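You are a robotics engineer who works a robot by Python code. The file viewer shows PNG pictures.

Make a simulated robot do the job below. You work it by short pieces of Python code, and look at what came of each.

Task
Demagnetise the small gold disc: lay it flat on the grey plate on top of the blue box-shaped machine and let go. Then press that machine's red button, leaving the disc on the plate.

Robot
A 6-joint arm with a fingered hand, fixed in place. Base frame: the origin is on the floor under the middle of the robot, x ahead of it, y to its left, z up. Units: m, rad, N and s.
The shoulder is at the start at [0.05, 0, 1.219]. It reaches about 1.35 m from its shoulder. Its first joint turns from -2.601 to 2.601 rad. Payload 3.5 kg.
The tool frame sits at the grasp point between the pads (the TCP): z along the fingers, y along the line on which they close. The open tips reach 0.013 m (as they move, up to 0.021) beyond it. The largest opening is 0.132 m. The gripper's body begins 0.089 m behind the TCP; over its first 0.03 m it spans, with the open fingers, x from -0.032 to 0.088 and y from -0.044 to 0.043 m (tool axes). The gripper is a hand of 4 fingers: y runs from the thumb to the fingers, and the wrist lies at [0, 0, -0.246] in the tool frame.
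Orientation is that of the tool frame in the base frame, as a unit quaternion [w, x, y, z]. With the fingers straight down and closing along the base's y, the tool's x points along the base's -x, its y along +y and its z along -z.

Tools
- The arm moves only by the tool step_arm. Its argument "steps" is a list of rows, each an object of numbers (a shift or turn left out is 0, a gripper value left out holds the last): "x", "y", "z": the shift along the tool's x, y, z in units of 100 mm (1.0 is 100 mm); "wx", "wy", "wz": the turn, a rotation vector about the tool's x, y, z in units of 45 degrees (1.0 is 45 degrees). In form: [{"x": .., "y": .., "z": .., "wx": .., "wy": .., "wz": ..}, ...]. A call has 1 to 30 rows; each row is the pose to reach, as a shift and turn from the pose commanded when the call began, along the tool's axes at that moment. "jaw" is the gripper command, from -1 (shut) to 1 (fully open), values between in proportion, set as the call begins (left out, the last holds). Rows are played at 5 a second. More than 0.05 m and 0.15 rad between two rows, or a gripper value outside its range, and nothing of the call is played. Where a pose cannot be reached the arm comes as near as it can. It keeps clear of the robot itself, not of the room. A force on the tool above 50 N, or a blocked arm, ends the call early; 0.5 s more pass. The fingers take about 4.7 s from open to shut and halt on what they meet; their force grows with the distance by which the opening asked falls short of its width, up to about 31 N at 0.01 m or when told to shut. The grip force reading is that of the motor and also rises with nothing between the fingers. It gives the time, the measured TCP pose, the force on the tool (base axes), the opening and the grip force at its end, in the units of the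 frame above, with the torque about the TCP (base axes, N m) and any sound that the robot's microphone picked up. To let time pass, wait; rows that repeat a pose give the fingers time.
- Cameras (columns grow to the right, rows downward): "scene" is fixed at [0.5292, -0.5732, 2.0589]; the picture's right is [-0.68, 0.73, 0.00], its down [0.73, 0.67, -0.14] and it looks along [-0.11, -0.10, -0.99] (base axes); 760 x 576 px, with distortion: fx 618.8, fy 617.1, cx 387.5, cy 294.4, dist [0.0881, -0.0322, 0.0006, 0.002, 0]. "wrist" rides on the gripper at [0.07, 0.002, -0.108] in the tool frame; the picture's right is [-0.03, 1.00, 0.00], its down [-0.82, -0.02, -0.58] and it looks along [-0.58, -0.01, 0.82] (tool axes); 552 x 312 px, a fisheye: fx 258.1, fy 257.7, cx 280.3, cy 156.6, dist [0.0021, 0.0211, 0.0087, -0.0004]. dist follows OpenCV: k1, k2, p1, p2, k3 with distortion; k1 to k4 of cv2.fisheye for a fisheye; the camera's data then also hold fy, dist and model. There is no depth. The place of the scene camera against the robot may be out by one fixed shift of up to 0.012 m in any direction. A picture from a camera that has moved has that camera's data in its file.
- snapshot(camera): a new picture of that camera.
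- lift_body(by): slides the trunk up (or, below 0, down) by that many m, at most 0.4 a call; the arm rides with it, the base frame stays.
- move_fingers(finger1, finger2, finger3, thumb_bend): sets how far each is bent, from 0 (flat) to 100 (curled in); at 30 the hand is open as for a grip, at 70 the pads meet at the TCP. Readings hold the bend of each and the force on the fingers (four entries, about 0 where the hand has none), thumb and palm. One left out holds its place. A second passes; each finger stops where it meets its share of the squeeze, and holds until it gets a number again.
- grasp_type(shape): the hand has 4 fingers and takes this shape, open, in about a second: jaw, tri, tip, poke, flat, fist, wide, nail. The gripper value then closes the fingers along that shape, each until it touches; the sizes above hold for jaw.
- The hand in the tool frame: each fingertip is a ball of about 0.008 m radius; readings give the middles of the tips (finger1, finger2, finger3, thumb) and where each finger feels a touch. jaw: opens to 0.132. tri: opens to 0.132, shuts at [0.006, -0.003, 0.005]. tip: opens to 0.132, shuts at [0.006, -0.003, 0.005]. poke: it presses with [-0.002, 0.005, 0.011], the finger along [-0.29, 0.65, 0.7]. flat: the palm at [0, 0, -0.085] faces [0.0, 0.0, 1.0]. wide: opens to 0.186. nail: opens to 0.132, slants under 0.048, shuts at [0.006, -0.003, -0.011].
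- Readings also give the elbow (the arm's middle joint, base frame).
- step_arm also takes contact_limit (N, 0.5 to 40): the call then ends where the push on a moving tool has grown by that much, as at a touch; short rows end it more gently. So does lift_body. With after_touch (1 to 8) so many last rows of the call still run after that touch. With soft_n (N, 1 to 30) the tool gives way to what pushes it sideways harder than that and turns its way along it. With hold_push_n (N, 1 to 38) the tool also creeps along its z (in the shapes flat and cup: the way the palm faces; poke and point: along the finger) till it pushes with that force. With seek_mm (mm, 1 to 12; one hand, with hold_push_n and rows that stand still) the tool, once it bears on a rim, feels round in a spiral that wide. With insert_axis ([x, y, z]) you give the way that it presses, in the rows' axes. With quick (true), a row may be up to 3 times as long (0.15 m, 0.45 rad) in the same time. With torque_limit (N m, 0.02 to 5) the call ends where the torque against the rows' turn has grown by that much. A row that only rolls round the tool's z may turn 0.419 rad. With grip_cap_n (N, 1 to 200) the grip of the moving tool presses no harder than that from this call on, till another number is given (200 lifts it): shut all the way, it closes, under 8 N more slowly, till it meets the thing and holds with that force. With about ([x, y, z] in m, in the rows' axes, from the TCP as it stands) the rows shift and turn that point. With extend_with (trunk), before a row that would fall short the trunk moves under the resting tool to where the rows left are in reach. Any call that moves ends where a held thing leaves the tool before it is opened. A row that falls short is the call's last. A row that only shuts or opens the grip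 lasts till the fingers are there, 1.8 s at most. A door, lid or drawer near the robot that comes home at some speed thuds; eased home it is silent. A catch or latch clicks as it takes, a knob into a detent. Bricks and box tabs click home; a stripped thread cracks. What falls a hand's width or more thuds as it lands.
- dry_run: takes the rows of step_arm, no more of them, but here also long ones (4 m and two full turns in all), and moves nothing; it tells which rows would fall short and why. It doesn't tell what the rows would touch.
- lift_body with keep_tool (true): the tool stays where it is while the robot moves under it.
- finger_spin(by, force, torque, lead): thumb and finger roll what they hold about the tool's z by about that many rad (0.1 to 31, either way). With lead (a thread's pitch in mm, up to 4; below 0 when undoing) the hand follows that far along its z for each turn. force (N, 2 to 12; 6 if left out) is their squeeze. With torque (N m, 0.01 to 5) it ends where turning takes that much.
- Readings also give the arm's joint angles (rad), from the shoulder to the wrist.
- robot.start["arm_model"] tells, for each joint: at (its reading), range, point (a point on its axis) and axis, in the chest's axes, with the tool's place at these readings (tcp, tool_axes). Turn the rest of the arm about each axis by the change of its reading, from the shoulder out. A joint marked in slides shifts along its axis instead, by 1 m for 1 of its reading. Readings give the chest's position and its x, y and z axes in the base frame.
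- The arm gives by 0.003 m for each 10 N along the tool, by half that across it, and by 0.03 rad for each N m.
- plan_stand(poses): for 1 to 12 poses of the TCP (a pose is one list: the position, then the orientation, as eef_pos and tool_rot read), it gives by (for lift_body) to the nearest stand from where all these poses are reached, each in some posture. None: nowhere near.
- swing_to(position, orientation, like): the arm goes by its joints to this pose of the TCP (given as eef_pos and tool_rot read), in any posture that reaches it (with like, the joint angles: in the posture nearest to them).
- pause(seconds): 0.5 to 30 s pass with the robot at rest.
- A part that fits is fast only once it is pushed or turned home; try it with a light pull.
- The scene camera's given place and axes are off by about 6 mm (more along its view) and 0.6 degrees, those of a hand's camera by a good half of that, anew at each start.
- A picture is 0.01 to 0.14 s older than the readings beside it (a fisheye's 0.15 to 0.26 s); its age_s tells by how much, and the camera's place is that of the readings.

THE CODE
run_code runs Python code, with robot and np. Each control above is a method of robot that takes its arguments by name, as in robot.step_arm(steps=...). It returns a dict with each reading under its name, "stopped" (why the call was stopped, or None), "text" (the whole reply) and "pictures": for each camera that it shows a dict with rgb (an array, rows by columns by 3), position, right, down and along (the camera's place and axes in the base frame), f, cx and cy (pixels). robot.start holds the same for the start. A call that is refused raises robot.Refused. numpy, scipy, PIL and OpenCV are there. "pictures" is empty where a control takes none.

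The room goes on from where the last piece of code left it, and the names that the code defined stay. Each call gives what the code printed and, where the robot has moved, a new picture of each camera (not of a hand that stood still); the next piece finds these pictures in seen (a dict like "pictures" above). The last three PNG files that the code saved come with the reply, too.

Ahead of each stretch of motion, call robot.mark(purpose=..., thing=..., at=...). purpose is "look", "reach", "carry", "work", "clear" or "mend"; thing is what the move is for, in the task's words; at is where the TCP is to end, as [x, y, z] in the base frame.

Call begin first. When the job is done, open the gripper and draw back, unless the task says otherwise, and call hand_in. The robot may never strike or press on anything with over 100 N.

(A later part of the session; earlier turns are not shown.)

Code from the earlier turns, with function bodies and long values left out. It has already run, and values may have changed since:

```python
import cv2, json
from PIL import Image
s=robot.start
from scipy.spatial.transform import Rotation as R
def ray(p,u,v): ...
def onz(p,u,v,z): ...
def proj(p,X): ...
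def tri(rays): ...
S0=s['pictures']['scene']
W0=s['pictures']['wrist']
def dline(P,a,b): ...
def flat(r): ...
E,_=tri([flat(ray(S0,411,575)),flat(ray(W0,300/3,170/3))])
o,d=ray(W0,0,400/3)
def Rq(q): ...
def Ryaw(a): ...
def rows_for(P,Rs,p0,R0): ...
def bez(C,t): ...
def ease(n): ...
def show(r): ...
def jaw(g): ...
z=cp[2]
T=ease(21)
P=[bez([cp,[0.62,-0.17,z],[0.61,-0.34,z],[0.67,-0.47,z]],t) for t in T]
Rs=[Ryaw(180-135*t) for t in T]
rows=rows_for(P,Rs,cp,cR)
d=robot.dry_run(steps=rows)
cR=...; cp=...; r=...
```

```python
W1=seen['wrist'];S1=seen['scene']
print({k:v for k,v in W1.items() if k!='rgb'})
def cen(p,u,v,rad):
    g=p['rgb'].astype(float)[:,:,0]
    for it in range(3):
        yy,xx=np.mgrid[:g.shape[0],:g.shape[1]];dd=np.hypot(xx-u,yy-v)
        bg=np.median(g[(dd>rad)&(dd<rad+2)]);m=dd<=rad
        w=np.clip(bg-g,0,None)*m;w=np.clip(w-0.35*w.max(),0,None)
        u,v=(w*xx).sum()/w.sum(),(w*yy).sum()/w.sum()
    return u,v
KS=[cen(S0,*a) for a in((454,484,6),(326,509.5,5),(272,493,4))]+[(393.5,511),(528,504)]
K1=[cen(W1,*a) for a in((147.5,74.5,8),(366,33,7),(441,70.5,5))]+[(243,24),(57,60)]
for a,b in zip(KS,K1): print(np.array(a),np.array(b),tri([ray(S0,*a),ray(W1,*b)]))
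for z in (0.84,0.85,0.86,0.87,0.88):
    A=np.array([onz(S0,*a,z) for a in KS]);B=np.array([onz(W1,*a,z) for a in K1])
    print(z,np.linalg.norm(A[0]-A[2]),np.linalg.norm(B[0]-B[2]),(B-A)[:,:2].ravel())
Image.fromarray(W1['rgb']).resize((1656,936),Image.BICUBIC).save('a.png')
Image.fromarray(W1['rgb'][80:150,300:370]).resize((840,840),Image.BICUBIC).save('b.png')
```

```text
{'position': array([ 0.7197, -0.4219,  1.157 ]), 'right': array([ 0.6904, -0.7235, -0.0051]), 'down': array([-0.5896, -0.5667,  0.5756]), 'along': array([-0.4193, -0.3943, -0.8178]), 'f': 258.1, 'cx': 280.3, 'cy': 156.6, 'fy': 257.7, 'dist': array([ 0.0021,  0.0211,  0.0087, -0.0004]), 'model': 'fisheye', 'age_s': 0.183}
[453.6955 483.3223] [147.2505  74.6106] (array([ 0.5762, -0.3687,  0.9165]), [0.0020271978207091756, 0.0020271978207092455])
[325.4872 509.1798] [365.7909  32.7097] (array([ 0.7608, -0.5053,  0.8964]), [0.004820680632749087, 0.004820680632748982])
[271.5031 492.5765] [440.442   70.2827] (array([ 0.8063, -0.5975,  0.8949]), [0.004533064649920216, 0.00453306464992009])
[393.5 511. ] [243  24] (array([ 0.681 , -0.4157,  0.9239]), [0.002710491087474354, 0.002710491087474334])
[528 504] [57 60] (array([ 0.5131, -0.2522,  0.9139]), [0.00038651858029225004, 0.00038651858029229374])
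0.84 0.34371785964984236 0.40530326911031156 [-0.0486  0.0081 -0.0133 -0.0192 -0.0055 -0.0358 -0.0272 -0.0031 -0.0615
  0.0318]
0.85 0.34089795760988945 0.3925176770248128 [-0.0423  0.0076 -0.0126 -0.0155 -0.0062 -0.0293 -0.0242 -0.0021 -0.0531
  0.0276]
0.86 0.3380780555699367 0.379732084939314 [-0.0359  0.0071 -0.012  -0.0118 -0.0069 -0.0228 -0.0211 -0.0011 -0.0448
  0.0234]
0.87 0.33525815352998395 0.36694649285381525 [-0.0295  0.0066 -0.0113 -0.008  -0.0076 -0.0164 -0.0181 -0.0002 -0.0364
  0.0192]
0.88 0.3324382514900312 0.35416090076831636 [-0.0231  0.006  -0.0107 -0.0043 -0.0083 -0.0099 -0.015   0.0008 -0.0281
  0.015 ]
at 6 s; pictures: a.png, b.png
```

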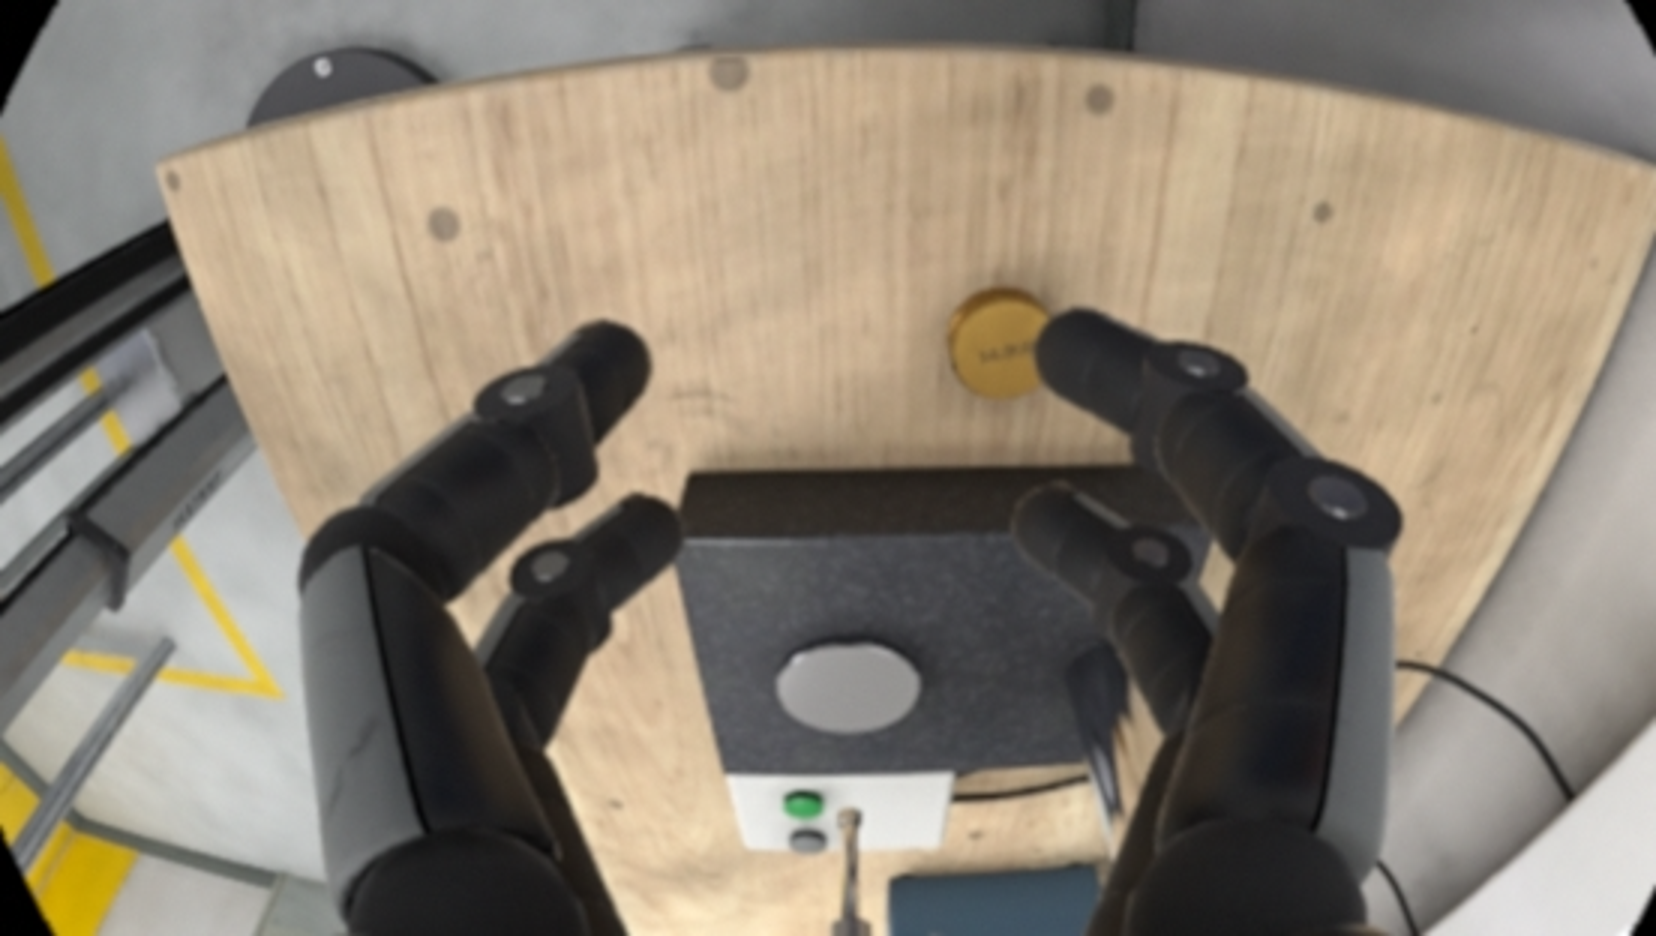

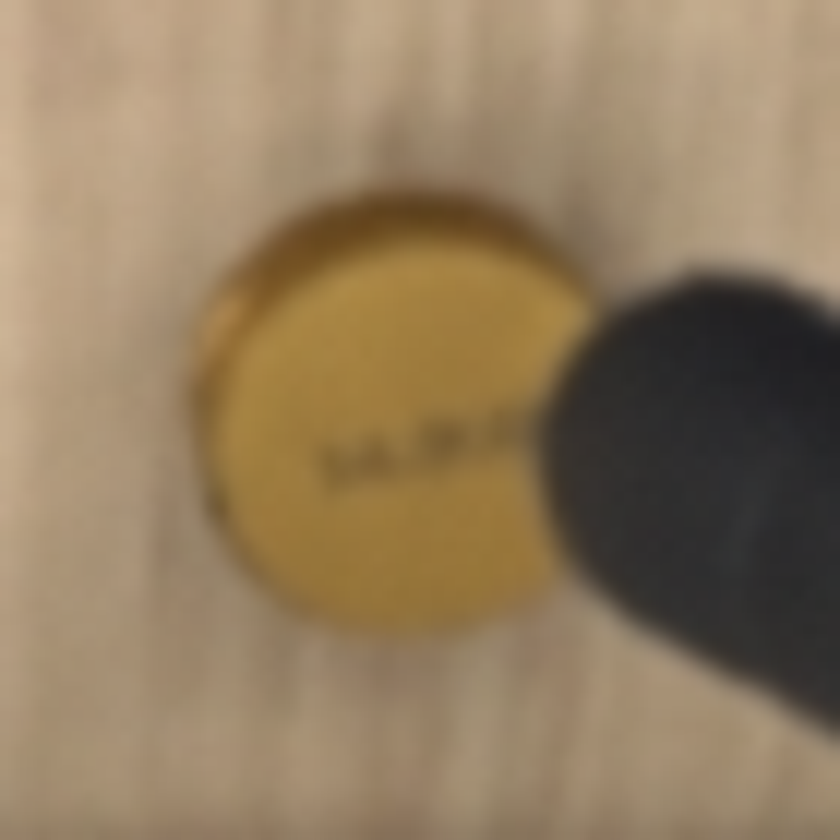

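```python
from scipy.optimize import least_squares
def adj(p,e):
    q=dict(p);M=np.stack([p['right'],p['down'],p['along']],1)
    q['position']=p['position']+M@e[:3];M=M@R.from_rotvec(e[3:]).as_matrix()
    q['right'],q['down'],q['along']=M.T;return q
def res(x):
    Sa=adj(S0,x[:6]);Wa=adj(W1,x[6:12]);z=x[12];X=np.c_[x[13:].reshape(-1,2),np.full(len(KS),z)]
    return np.r_[(proj(Sa,X)-KS).ravel()/0.4,(proj(Wa,X)-K1).ravel()/0.6,x[:3]/0.009,x[3:6]/0.008,x[6:9]/0.002,x[9:12]/0.005]
x0=np.r_[np.zeros(12),0.9,np.array([onz(S0,*a,.9)[:2] for a in KS]).ravel()]
f=least_squares(res,x0,x_scale=0.01);print(f.x[:13],f.cost,np.sqrt(np.diag(np.linalg.inv(f.jac.T@f.jac)))[12])
Sa=adj(S0,f.x[:6]);zt=f.x[12];ew=f.x[6:12]
def circ(Pn):
    g=least_squares(lambda c:np.hypot(Pn[:,0]-c[0],Pn[:,1]-c[1])-c[2],[*Pn[:,:2].mean(0),0.02]);return g.x
top=[(420,238),(300,285),(215,430),(260,570),(410,640),(540,595),(560,280)]
bot=[(400,188),(290,220),(200,320),(520,225),(188,390)]
cv=lambda L:[(300+(u+.5)/12-.5,80+(v+.5)/12-.5) for u,v in L]
for h in (0.008,0.010,0.012,0.014):
    print(h,circ(np.array([onz(W1,*a,zt+h) for a in cv(top)])))
print(circ(np.array([onz(W1,*a,zt) for a in cv(bot)])))
print('scene disc',onz(Sa,339.7,458.3,zt+.012))
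print(proj(W1,np.array(r['eef_pos'])+Rq(r['tool_rot']).apply(r['fingertips']))*3)
for n,a,b in (('base top',(407,423),(676/3,540/3)),('green',(380.5,318.5),(803/3,803/3)),('box',(400.5,283),(745/3,849/3))): print(n,tri([ray(Sa,*a),ray(adj(W1,ew),*b)]))
B=onz(Sa,245+195/8-.5,125+857/8-.5,zt);print(B)
for h in (0.06,0.07,0.08,0.09): print(h,(proj(Sa,B+[0,0,h])+.5-[245,125])*8)
```

```text
[ 0.0027 -0.0014  0.0007  0.0017  0.0048  0.001   0.0001 -0.     -0.0001
  0.0001  0.0037  0.0016  0.9023] 1.4676600910245758 0.0037184933895730923
0.008 [ 0.6723 -0.547   0.0198]
0.01 [ 0.6726 -0.546   0.0196]
0.012 [ 0.673  -0.545   0.0195]
0.014 [ 0.6734 -0.544   0.0193]
[ 0.6726 -0.5435  0.0188]
scene disc [ 0.6746 -0.5449  0.9143]
[[1080.413   318.9409]
 [1052.2243  489.6851]
 [ 636.8002  502.7935]
 [ 604.788   327.5315]]
base top (array([ 0.5478, -0.5012,  0.9462]), [0.0015949185412040873, 0.0015949185412040556])
green (array([ 0.4426, -0.6593,  0.9451]), [0.00024753382020879084, 0.0002475338202088013])
box (array([ 0.3695, -0.6772,  0.9412]), [8.997139201183288e-05, 8.997139201181363e-05])
[ 0.4612 -0.9332  0.9023]
0.06 [[145.6766 791.8901]]
0.07 [[136.945  780.3133]]
0.08 [[128.0542 768.5264]]
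0.09 [[119.     756.5238]]
at 6 s; pictures: none, as the robot has not moved
```

```python
robot.mark(purpose='reach',thing='small gold disc',at=[0.673,-0.545,0.916])
T=ease(7);goal=np.array([0.673,-0.545,0.975])
P=[cp+(goal-cp)*t for t in T]
r=robot.step_arm(steps=rows_for(P,[cR]*len(P),cp,cR),jaw=jaw(0.056));show(r)
```

```text
time: 6.8
eef_pos: [0.6701, -0.4693, 1.0477]
tool_rot: [-0.002, 0.924, 0.382, 0.001]
force: [-0.3, 0.5, 0.2]
wrist_torque: [0.01, 0.02, 0.01]
finger_gap: 0.0531
finger_force: 0.0
shape: jaw
bend: [55.0, 55.0, 55.0, 53.0]
finger forces: [0.0, 0.0, 0.1, 0.0, 0.0, 0.1]
fingertips: [[0.0181, 0.0331, 0.0051], [-0.0175, 0.0328, 0.0044], [-0.0186, -0.0325, 0.0047], [0.0182, -0.0349, 0.0047]]
joint angles: [0.648, 0.0, 0.145, 0.154, 0.002, -1.574, 0.14]
elbow: [0.5905, -0.4112, 1.2945]
out of reach, approached as far as the arm can: row 1 (row 1: the arm can't take that pose from this posture; short by 0.011 m and 0.0 rad)
joints allow a turn about the tool's z of: [2.793, -3.142]
trunk travel left (down, up): [-0.959, 0.011]
chest position: [-0.0, 0.0007, 1.2934]
chest axes: [[1.0, 0.0, 0.0], [0.0, 1.0, 0.0], [0.0, 0.0, 1.0]]
at 7 s; pictures: scene, wrist
```

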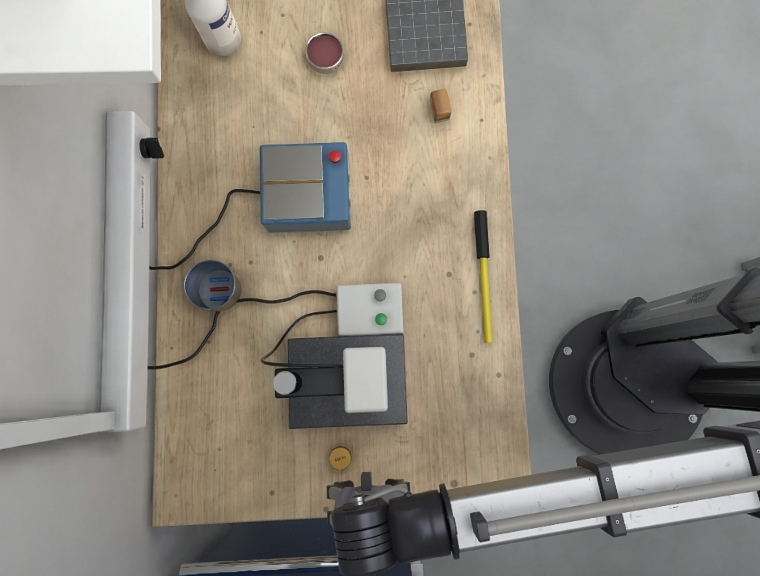

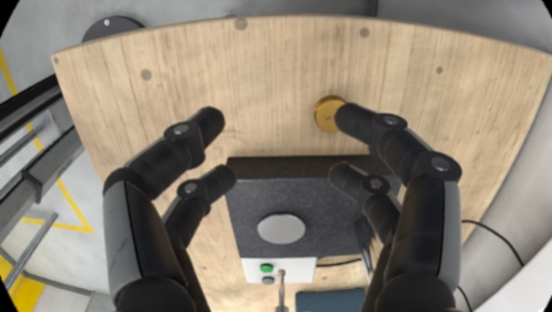

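```python
cp=np.array(r['eef_pos']);cR=Ryaw(45)
T=ease(5);goal=np.array([0.673,-0.545,cp[2]])
P=[cp+(goal-cp)*t for t in T]
r=robot.step_arm(steps=rows_for(P,[cR]*len(P),cp,cR));show(r);cp=goal
```

```text
time: 8.4
eef_pos: [0.6735, -0.5454, 1.0475]
tool_rot: [-0.002, 0.925, 0.381, 0.001]
force: [0.6, 0.9, -0.8]
wrist_torque: [0.0, -0.01, -0.03]
finger_gap: 0.0557
finger_force: 0.1
shape: jaw
bend: [53.0, 53.0, 53.0, 53.0]
finger forces: [0.0, 0.0, 0.1, 0.0, 0.0, 0.0]
fingertips: [[0.0179, 0.0361, 0.0047], [-0.0181, 0.0358, 0.0048], [-0.0179, -0.0358, 0.0056], [0.0173, -0.0365, 0.0064]]
joint angles: [0.719, 0.0, 0.171, 0.178, 0.002, -1.574, 0.07]
elbow: [0.5986, -0.4819, 1.2946]
joints allow a turn about the tool's z of: [2.793, -2.967]
trunk travel left (down, up): [-0.959, 0.011]
chest position: [-0.0, 0.0007, 1.2934]
chest axes: [[1.0, 0.0, 0.0], [0.0, 1.0, 0.0], [0.0, 0.0, 1.0]]
at 8 s; pictures: scene, wrist
```

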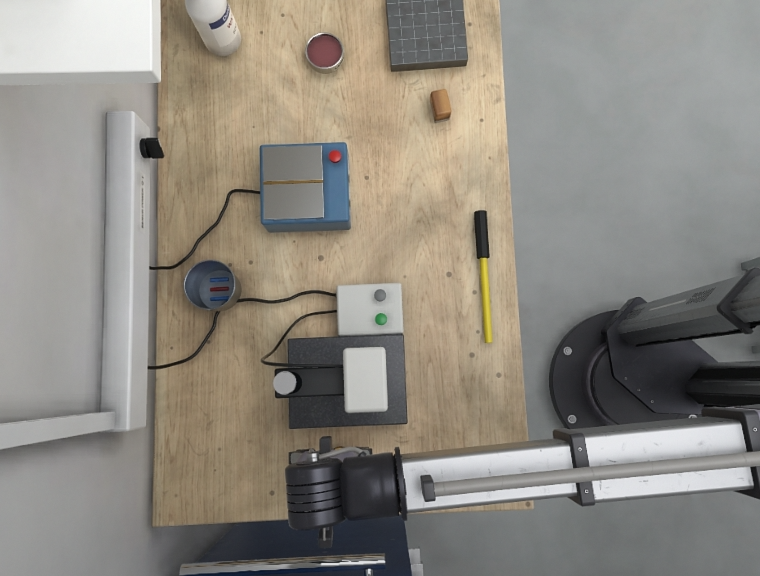

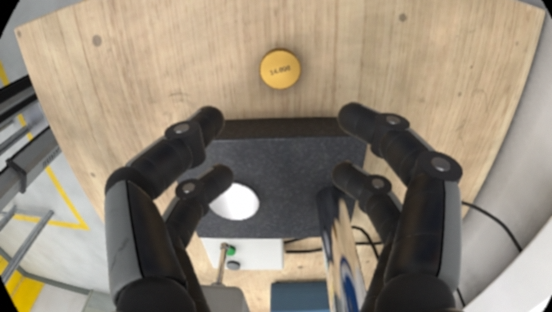

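```python
W2=seen['wrist']
K2=[cen(W2,*a) for a in((97,41,7),(402,17,5))]
print(tri([ray(W1,*K1[0]),ray(W2,*K2[0])]),tri([ray(W1,*K1[2]),ray(W2,*K2[1])]))
def goldcontour(p,u,v,rad,k=6,smin=125):
    u0,v0=max(0,int(u-rad)),max(0,int(v-rad))
    c=cv2.resize(p['rgb'][v0:int(v+rad),u0:int(u+rad)],None,fx=k,fy=k,interpolation=cv2.INTER_CUBIC)
    hs=cv2.cvtColor(c,cv2.COLOR_RGB2HSV);m=((hs[...,1]>smin)&(hs[...,2]>50)).astype(np.uint8)
    cs=max(cv2.findContours(m,cv2.RETR_EXTERNAL,cv2.CHAIN_APPROX_NONE)[0],key=cv2.contourArea)
    c2=c.copy();cv2.drawContours(c2,[cs],-1,(255,0,0),1)
    return (cs[:,0]+.5)/k-.5+[u0,v0],c2
C,c2=goldcontour(W2,280,69,35,k=12);Image.fromarray(c2).save('a.png')
for p in (W2,adj(W2,ew)):
    print(circ(np.array([onz(p,*a,zt+.010) for a in C[::20]])))
print(proj(W2,np.array(r['eef_pos'])+Rq(r['tool_rot']).apply(r['fingertips']))*3)
Image.fromarray(W2['rgb']).resize((1656,936),Image.BICUBIC).save('b.png')
```

```text
(array([ 0.5697, -0.3642,  0.9057]), [9.66506590996818e-06, 9.665065909935383e-06]) (array([ 0.7973, -0.5879,  0.9089]), [9.825137538643363e-05, 9.825137538647793e-05])
[ 0.6732 -0.5426  0.0203]
[ 0.6741 -0.5433  0.0203]
[[1065.3782  329.3136]
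 [1038.9162  502.6685]
 [ 661.0489  506.524 ]
 [ 626.6563  337.5476]]
at 8 s; pictures: a.png, b.png
```

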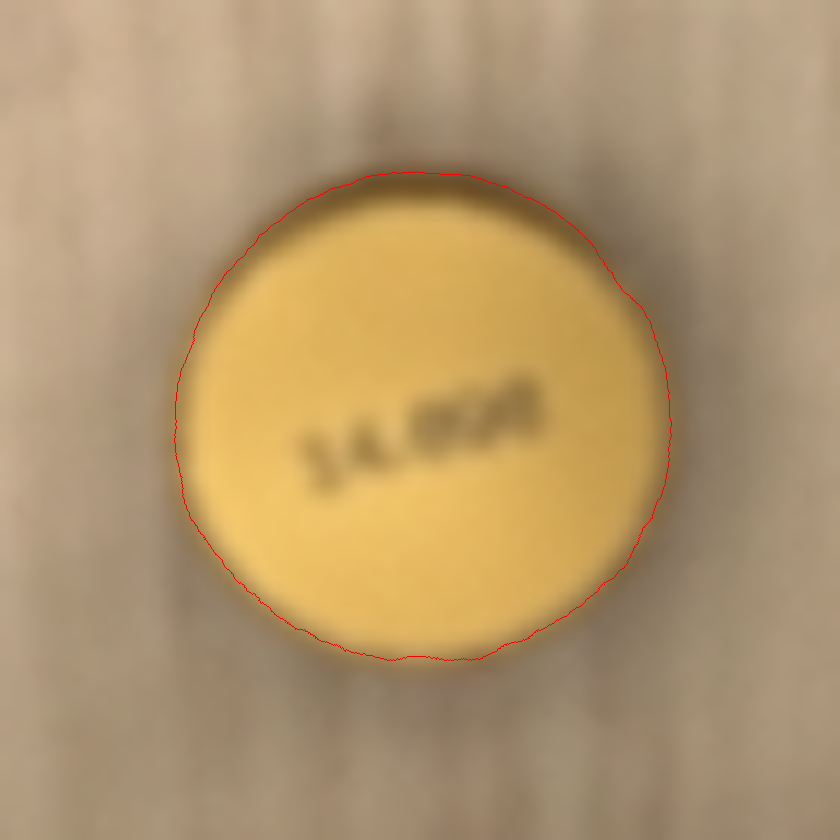

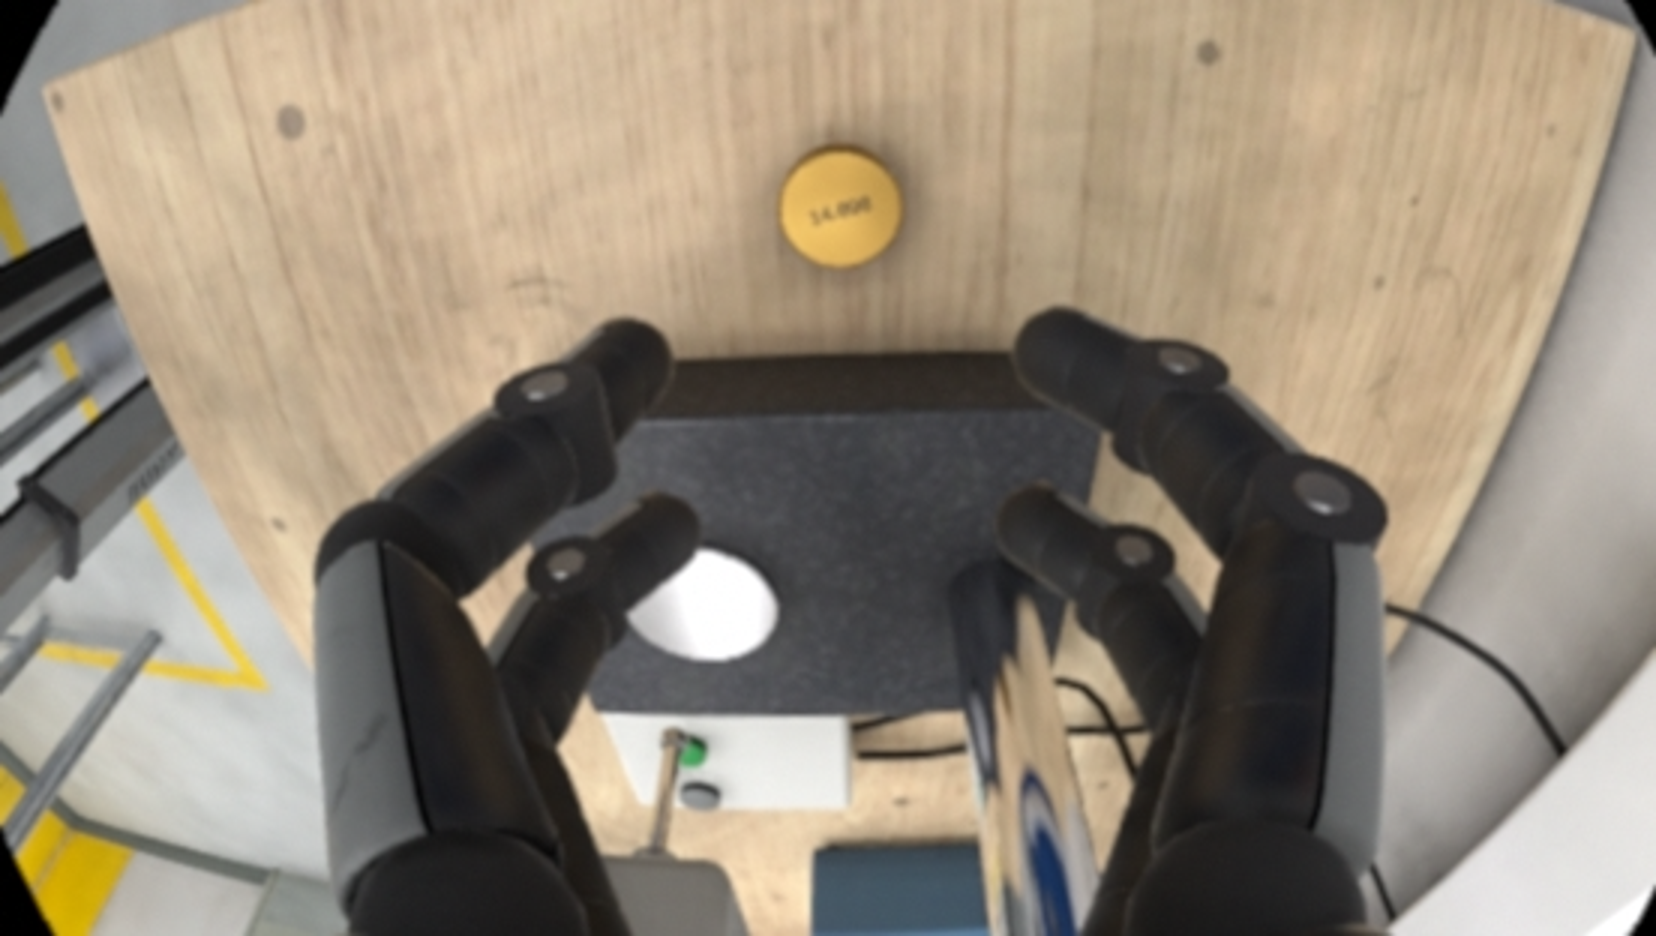

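```python
from scipy.ndimage import map_coordinates
def tipsw(r): return np.array(r['eef_pos'])+Rq(r['tool_rot']).apply(r['fingertips'])
def ballring(p,X,rad=0.008,n=60):
    d=X-p['position'];d/=np.linalg.norm(d);a=np.cross(d,[0.3,0.5,0.1]);a/=np.linalg.norm(a);b=np.cross(d,a)
    t=np.linspace(0,2*np.pi,n);return proj(p,X+rad*(np.outer(np.cos(t),a)+np.outer(np.sin(t),b)))
def overlay(p,curves,box,k,name,gam=0.6):
    u0,v0,u1,v1=box
    c=cv2.resize(p['rgb'][v0:v1,u0:u1],None,fx=k,fy=k,interpolation=cv2.INTER_CUBIC);c=(255*(c/255.)**gam).astype(np.uint8)
    for q in curves:
        for a in q: cv2.circle(c,(int(round((a[0]-u0+.5)*k-.5)),int(round((a[1]-v0+.5)*k-.5))),1,(255,0,0),-1)
    Image.fromarray(c).save(name)
r2=r
r1={'eef_pos':[0.6703,-0.4696,1.0476],'tool_rot':[-0.003,0.923,0.385,0.0],'fingertips':[[0.0179,0.0389,0.0043],[-0.0179,0.0386,0.0054],[-0.0183,-0.0404,0.0048],[0.0182,-0.0397,0.0051]]}
overlay(W2,[ballring(W2,X) for X in tipsw(r2)],(170,85,390,205),7,'a.png')
overlay(W1,[ballring(W1,X) for X in tipsw(r1)],(170,85,390,205),7,'b.png')
overlay(W0,[ballring(W0,X) for X in tipsw(s)],(110,85,450,205),5,'c.png')
```

```text
at 8 s; pictures: a.png, b.png, c.png
```

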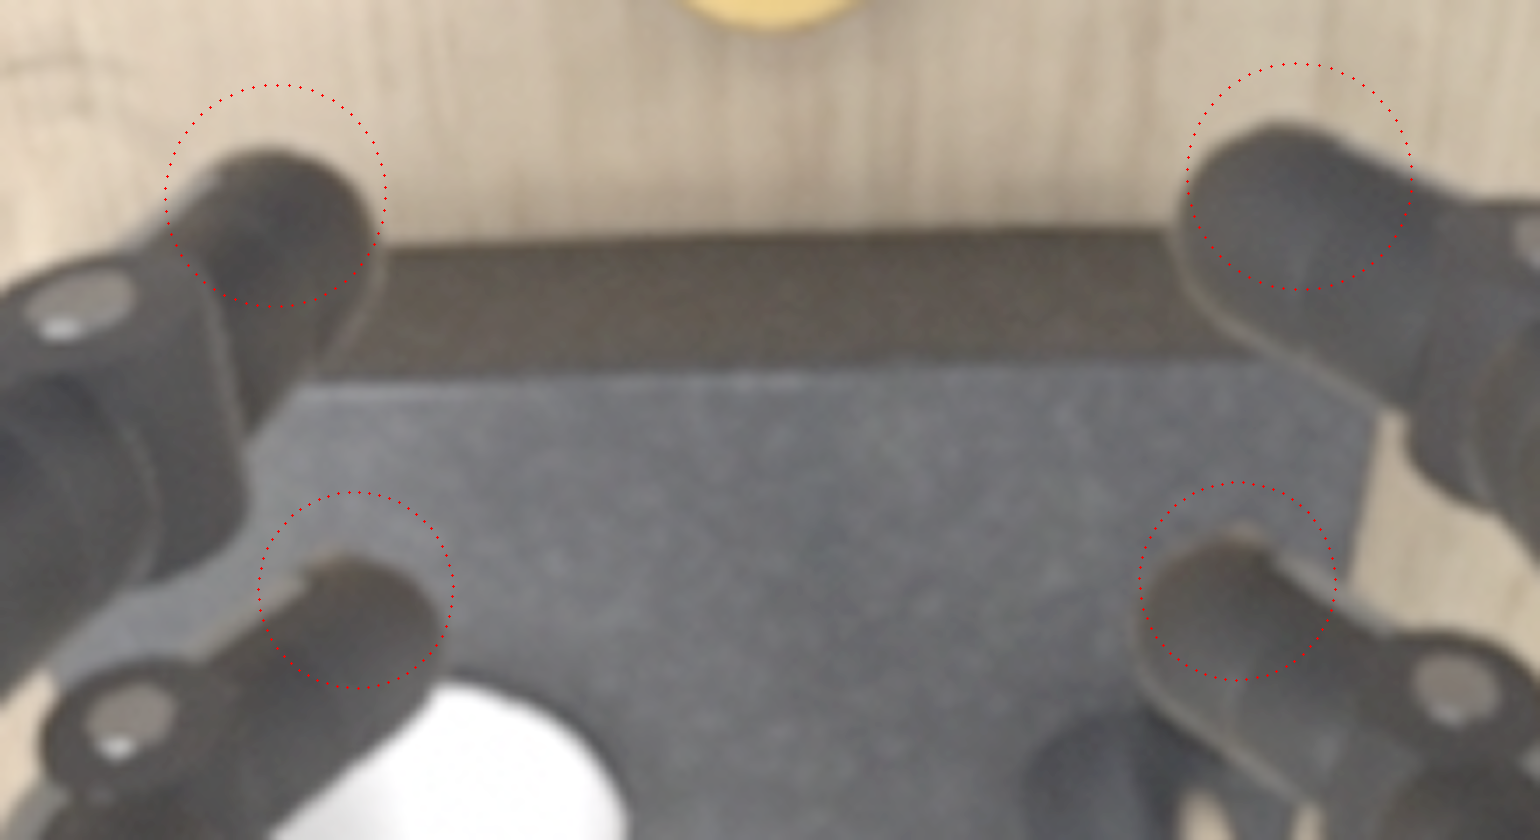

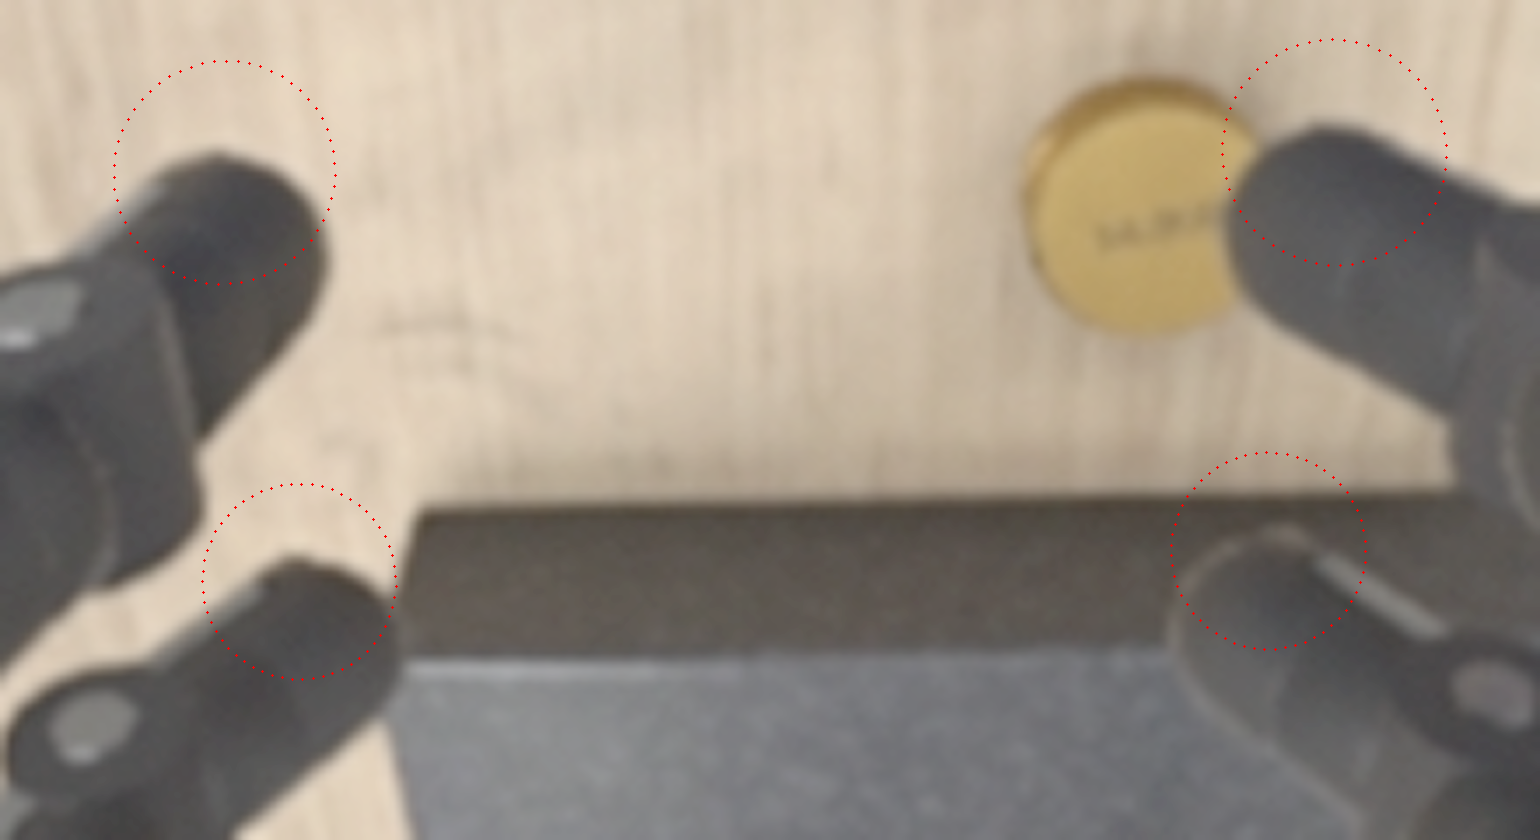

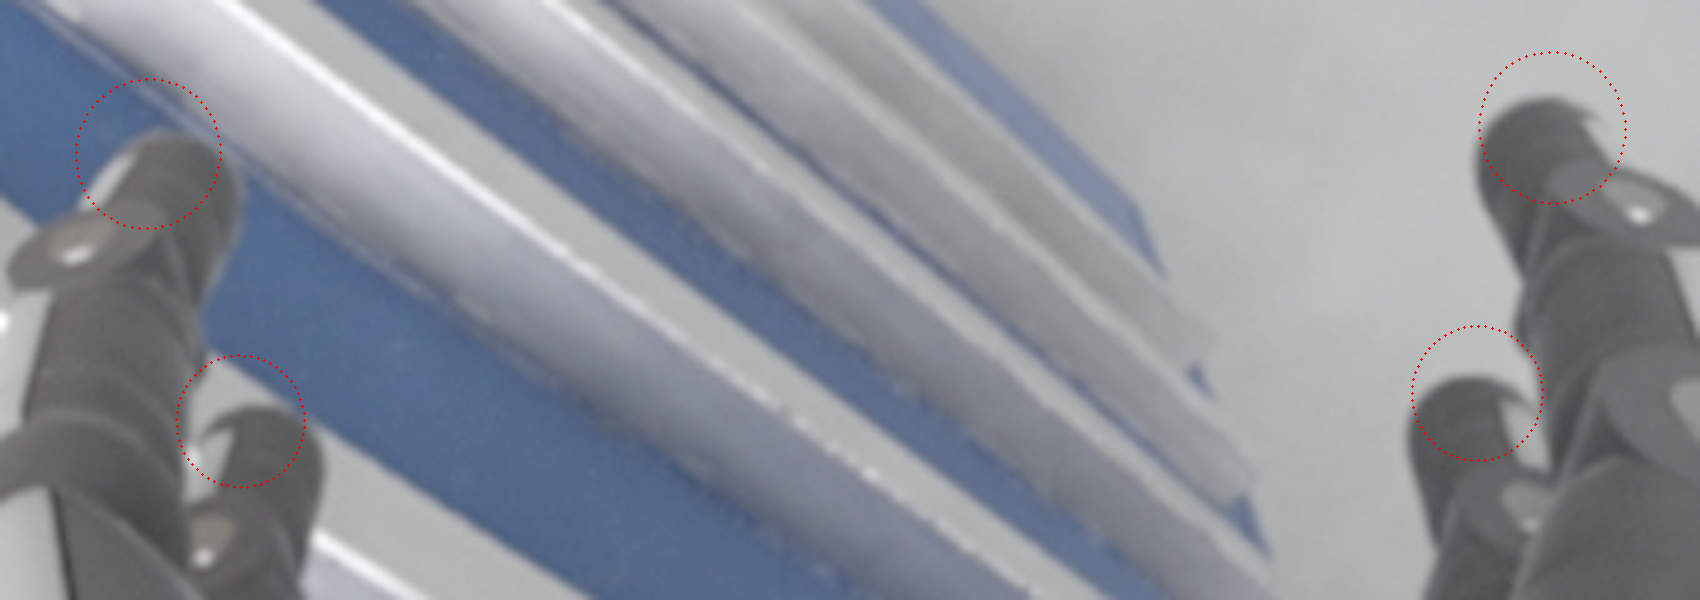

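```python
r=robot.lift_body(by=-0.108);show(r);r3=r
```

```text
time: 10.1
eef_pos: [0.6731, -0.5441, 0.9388]
tool_rot: [-0.002, 0.925, 0.381, 0.001]
force: [-0.3, -0.8, 0.3]
wrist_torque: [0.01, 0.01, 0.0]
finger_gap: 0.0557
finger_force: 0.0
shape: jaw
bend: [53.0, 53.0, 53.0, 53.0]
finger forces: [0.0, 0.1, 0.0, 0.0, 0.0, 0.1]
fingertips: [[0.0179, 0.0361, 0.0047], [-0.0181, 0.0358, 0.0048], [-0.0179, -0.0358, 0.0056], [0.0173, -0.0365, 0.0064]]
joint angles: [0.719, 0.0, 0.171, 0.178, 0.002, -1.574, 0.07]
elbow: [0.5964, -0.4822, 1.1868]
trunk travel left (down, up): [-0.851, 0.119]
chest position: [-0.0003, 0.0007, 1.1859]
chest axes: [[1.0, 0.0, 0.0001], [0.0, 1.0, 0.0], [-0.0001, 0.0, 1.0]]
at 10 s; pictures: scene, wrist
```

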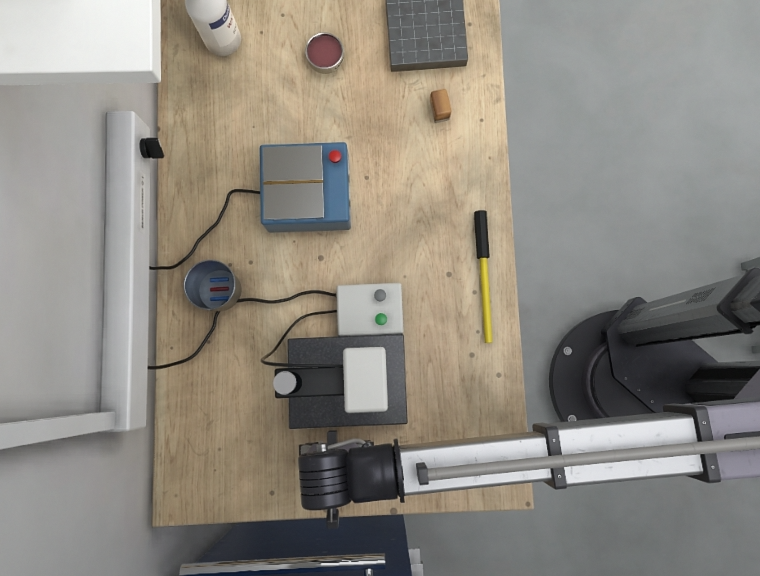

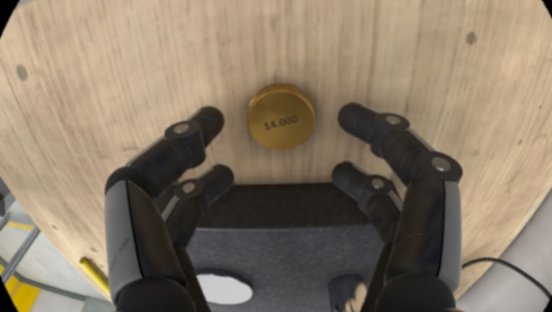

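```python
W3=seen['wrist']
K3=[cen(W3,*a) for a in((21.5,73,8),(471,38.5,8))]
C3,c2=goldcontour(W3,281,116,45,k=10,smin=130);Image.fromarray(c2).save('a.png')
cvz=lambda L,u0,v0,k:np.array([(u0+(u+.5)/k-.5,v0+(v+.5)/k-.5) for u,v in L])
tipobs=cvz([(1285,236),(1232,627),(348,648),(272,258)],170,85,7)
tipnom=np.array([[.018,.036,.005],[-.018,.036,.005],[-.018,-.036,.005],[.018,-.036,.005]])
# wrist camera in the tool frame
Rt=Ryaw(180).inv()
Wt=dict(W0);Wt['position']=np.array([0.07,0.002,-0.108])
for k in('right','down','along'):Wt[k]=Rt.apply(W0[k])
for p,rr in((W0,s),(W1,r1),(W2,r2),(W3,r3)):
    q=Rq(rr['tool_rot']).inv();print(q.apply(p['position']-rr['eef_pos']),q.apply(p['along']))
def sil(p,C,c,rad,z0,h):
    out=[]
    for a in C:
        A=onz(p,*a,z0+.001)[:2]-c;B=onz(p,*a,z0+h-.001)[:2]-c
        t=np.clip(-A@(B-A)/((B-A)@(B-A)),0,1);out.append(np.linalg.norm(A+t*(B-A))-rad)
    return np.array(out)
def res(x):
    Sa=adj(S0,x[:6]);e=x[6:12];z=x[12];c=x[13:15];rad=x[15];n=x[16:34].reshape(3,6);X=np.c_[x[34:].reshape(-1,2),np.full(len(KS),z)]
    A1,A2,A3=adj(W1,e+n[0]),adj(W2,e+n[1]),adj(W3,e+n[2])
    return np.r_[(proj(Sa,X)-KS).ravel()/0.4,(proj(A1,X)-K1).ravel()/0.5,(proj(A2,X[[0,2]])-K2).ravel()/0.5,(proj(A3,X[[0,2]])-K3).ravel()/0.5,
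      sil(A2,C[::100],c,rad,z,.014)/0.0006,sil(A3,C3[::100],c,rad,z,.014)/0.0005,(proj(Sa,[*c,z+.014])[0]-[339.7,458.3])/0.4,
      (proj(adj(Wt,e),tipnom)-tipobs).ravel()/1.5,(n[:,:3]/0.0005).ravel(),(n[:,3:]/0.002).ravel(),
      x[:3]/0.009,x[3:6]/0.008,x[6:9]/0.003,x[9:12]/0.006]
x0=np.r_[np.zeros(12),0.9,.675,-.543,.02,np.zeros(18),np.array([onz(S0,*a,.9)[:2] for a in KS]).ravel()]
f=least_squares(res,x0,x_scale=0.01);print(f.x[:16],f.cost)
Sa=adj(S0,f.x[:6]);zt=f.x[12];ew=f.x[6:12];dc=f.x[13:15]
print('disc in tool',Rq(r['tool_rot']).inv().apply(np.r_[dc,zt]-r['eef_pos']))
print(proj(adj(Wt,ew),tipnom)-tipobs)
```

```text
[ 0.0693  0.0024 -0.1084] [-0.5777 -0.0151  0.8161]
[ 0.0689  0.0009 -0.1092] [-0.5771 -0.016   0.8166]
[ 0.0707  0.0007 -0.1081] [-0.5795 -0.0153  0.8147]
[ 0.0688  0.0019 -0.1094] [-0.5804 -0.0145  0.8143]
[ 0.0033  0.0018  0.0057 -0.0005  0.0057  0.0007 -0.0012 -0.0046 -0.0015
 -0.0017  0.0033  0.003   0.9017  0.6759 -0.5405  0.0194] 8.550889963005767
disc in tool [ 0.0044 -0.0004  0.0372]
[[ 0.2431 -0.5455]
 [-0.3786  0.0869]
 [ 0.154  -0.0621]
 [-0.2451 -0.1326]]
at 10 s; pictures: a.png
```

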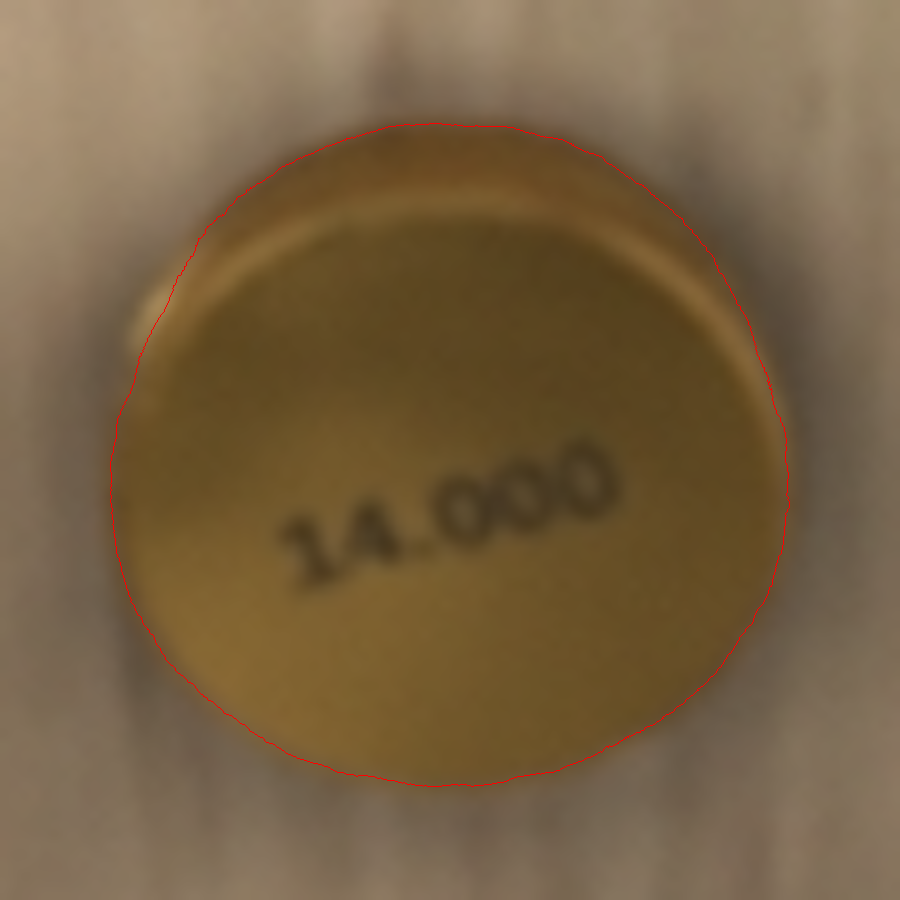

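```python
robot.mark(purpose='reach',thing='small gold disc',at=[0.676,-0.541,0.915])
r=robot.step_arm(steps=[{'x':0.044,'y':-0.006}]);print(r['eef_pos'],r['stopped'])
r=robot.lift_body(by=-0.024,contact_limit=3);show(r);r4=r
```

```text
[0.6758, -0.5409, 0.9403] None
time: 12.7
eef_pos: [0.6767, -0.5401, 0.9152]
tool_rot: [-0.002, 0.925, 0.381, 0.001]
force: [0.5, -0.3, -0.3]
wrist_torque: [0.01, 0.02, 0.01]
finger_gap: 0.0557
finger_force: 0.1
shape: jaw
bend: [53.0, 53.0, 53.0, 53.0]
finger forces: [0.0, 0.0, 0.1, 0.0, 0.1, 0.0]
fingertips: [[0.0179, 0.0361, 0.0047], [-0.0181, 0.0358, 0.0048], [-0.0179, -0.0358, 0.0056], [0.0173, -0.0365, 0.0064]]
joint angles: [0.712, 0.0, 0.169, 0.178, 0.002, -1.574, 0.075]
elbow: [0.6009, -0.4776, 1.161]
trunk travel left (down, up): [-0.827, 0.143]
chest position: [-0.0001, -0.0006, 1.1611]
chest axes: [[1.0, 0.0, 0.0], [0.0, 1.0, 0.0], [0.0, 0.0, 1.0]]
at 13 s; pictures: scene, wrist
```

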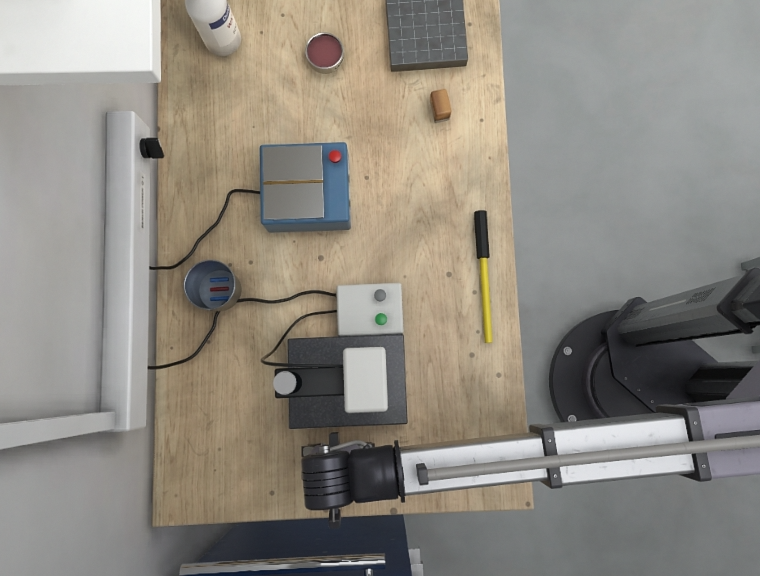

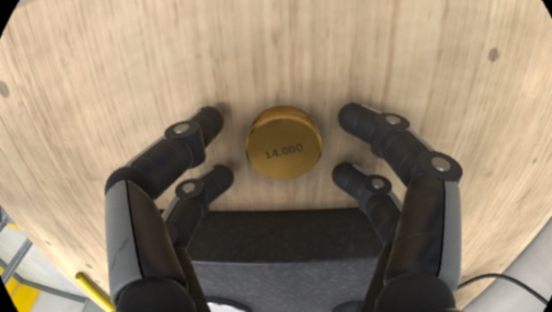

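```python
W4=seen['wrist']
Wc=adj(Wt,ew)
def disc_in_tool(p,u,v,name='a.png',mask=None):
    Cc,c2=goldcontour(p,u,v,55,k=8,smin=130);Image.fromarray(c2).save(name)
    Cc=Cc[::40]
    g=least_squares(lambda x:sil(Wc,Cc,x[:2],0.0193,x[2]-.014,.014)/0.0004,[0,0,0.014],loss='cauchy',x_scale=0.001)
    return g.x,g.cost
print(disc_in_tool(W4,284,142))
```

```text
(array([0.0012, 0.0009, 0.016 ]), np.float64(3.9644929893604446))
at 13 s; pictures: a.png
```

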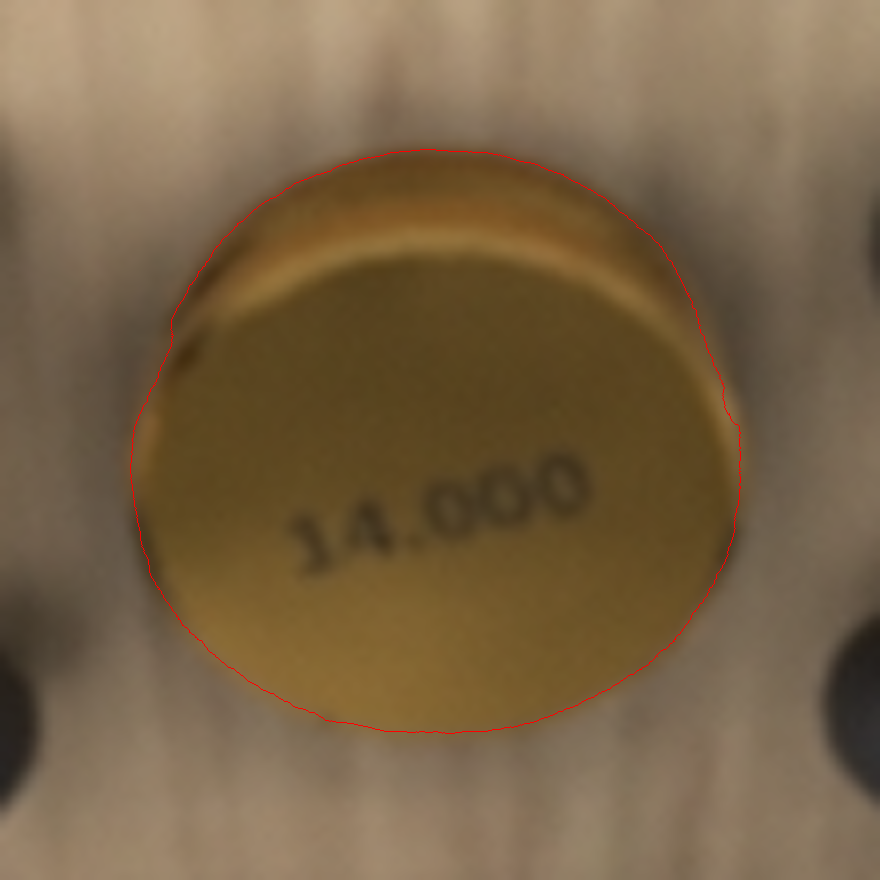

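```python
r=robot.step_arm(steps=[{'x':0}],jaw=-1,grip_cap_n=12);show(r)
```

```text
time: 14.7
eef_pos: [0.6768, -0.5402, 0.9153]
tool_rot: [-0.002, 0.925, 0.381, 0.001]
force: [0.1, 0.5, 0.8]
mean force: [0.14, 0.01, 0.03]
wrist_torque: [-0.01, 0.01, 0.0]
finger_gap: 0.0194
finger_force: 8.1
shape: jaw
bend: [63.0, 64.0, 66.0, 65.0]
finger forces: [8.1, 7.5, 7.9, 0.0, 8.0, 0.1]
fingertips: [[0.0181, 0.0205, 0.0058], [-0.0178, 0.0187, 0.0048], [-0.0181, -0.0148, 0.0049], [0.0192, -0.0148, 0.0046]]
touch: [[0.015, 0.0156, 0.0041], [-0.0144, 0.0152, 0.005], [-0.0152, -0.0109, 0.0048], [0.0154, -0.0119, 0.0046]]
joint angles: [0.712, 0.0, 0.169, 0.178, 0.002, -1.574, 0.075]
elbow: [0.6009, -0.4776, 1.161]
joints allow a turn about the tool's z of: [2.793, -2.967]
trunk travel left (down, up): [-0.827, 0.143]
chest position: [-0.0, -0.0007, 1.1612]
chest axes: [[1.0, 0.0, -0.0001], [0.0, 1.0, 0.0001], [0.0001, -0.0001, 1.0]]
at 15 s; pictures: scene, wrist
```

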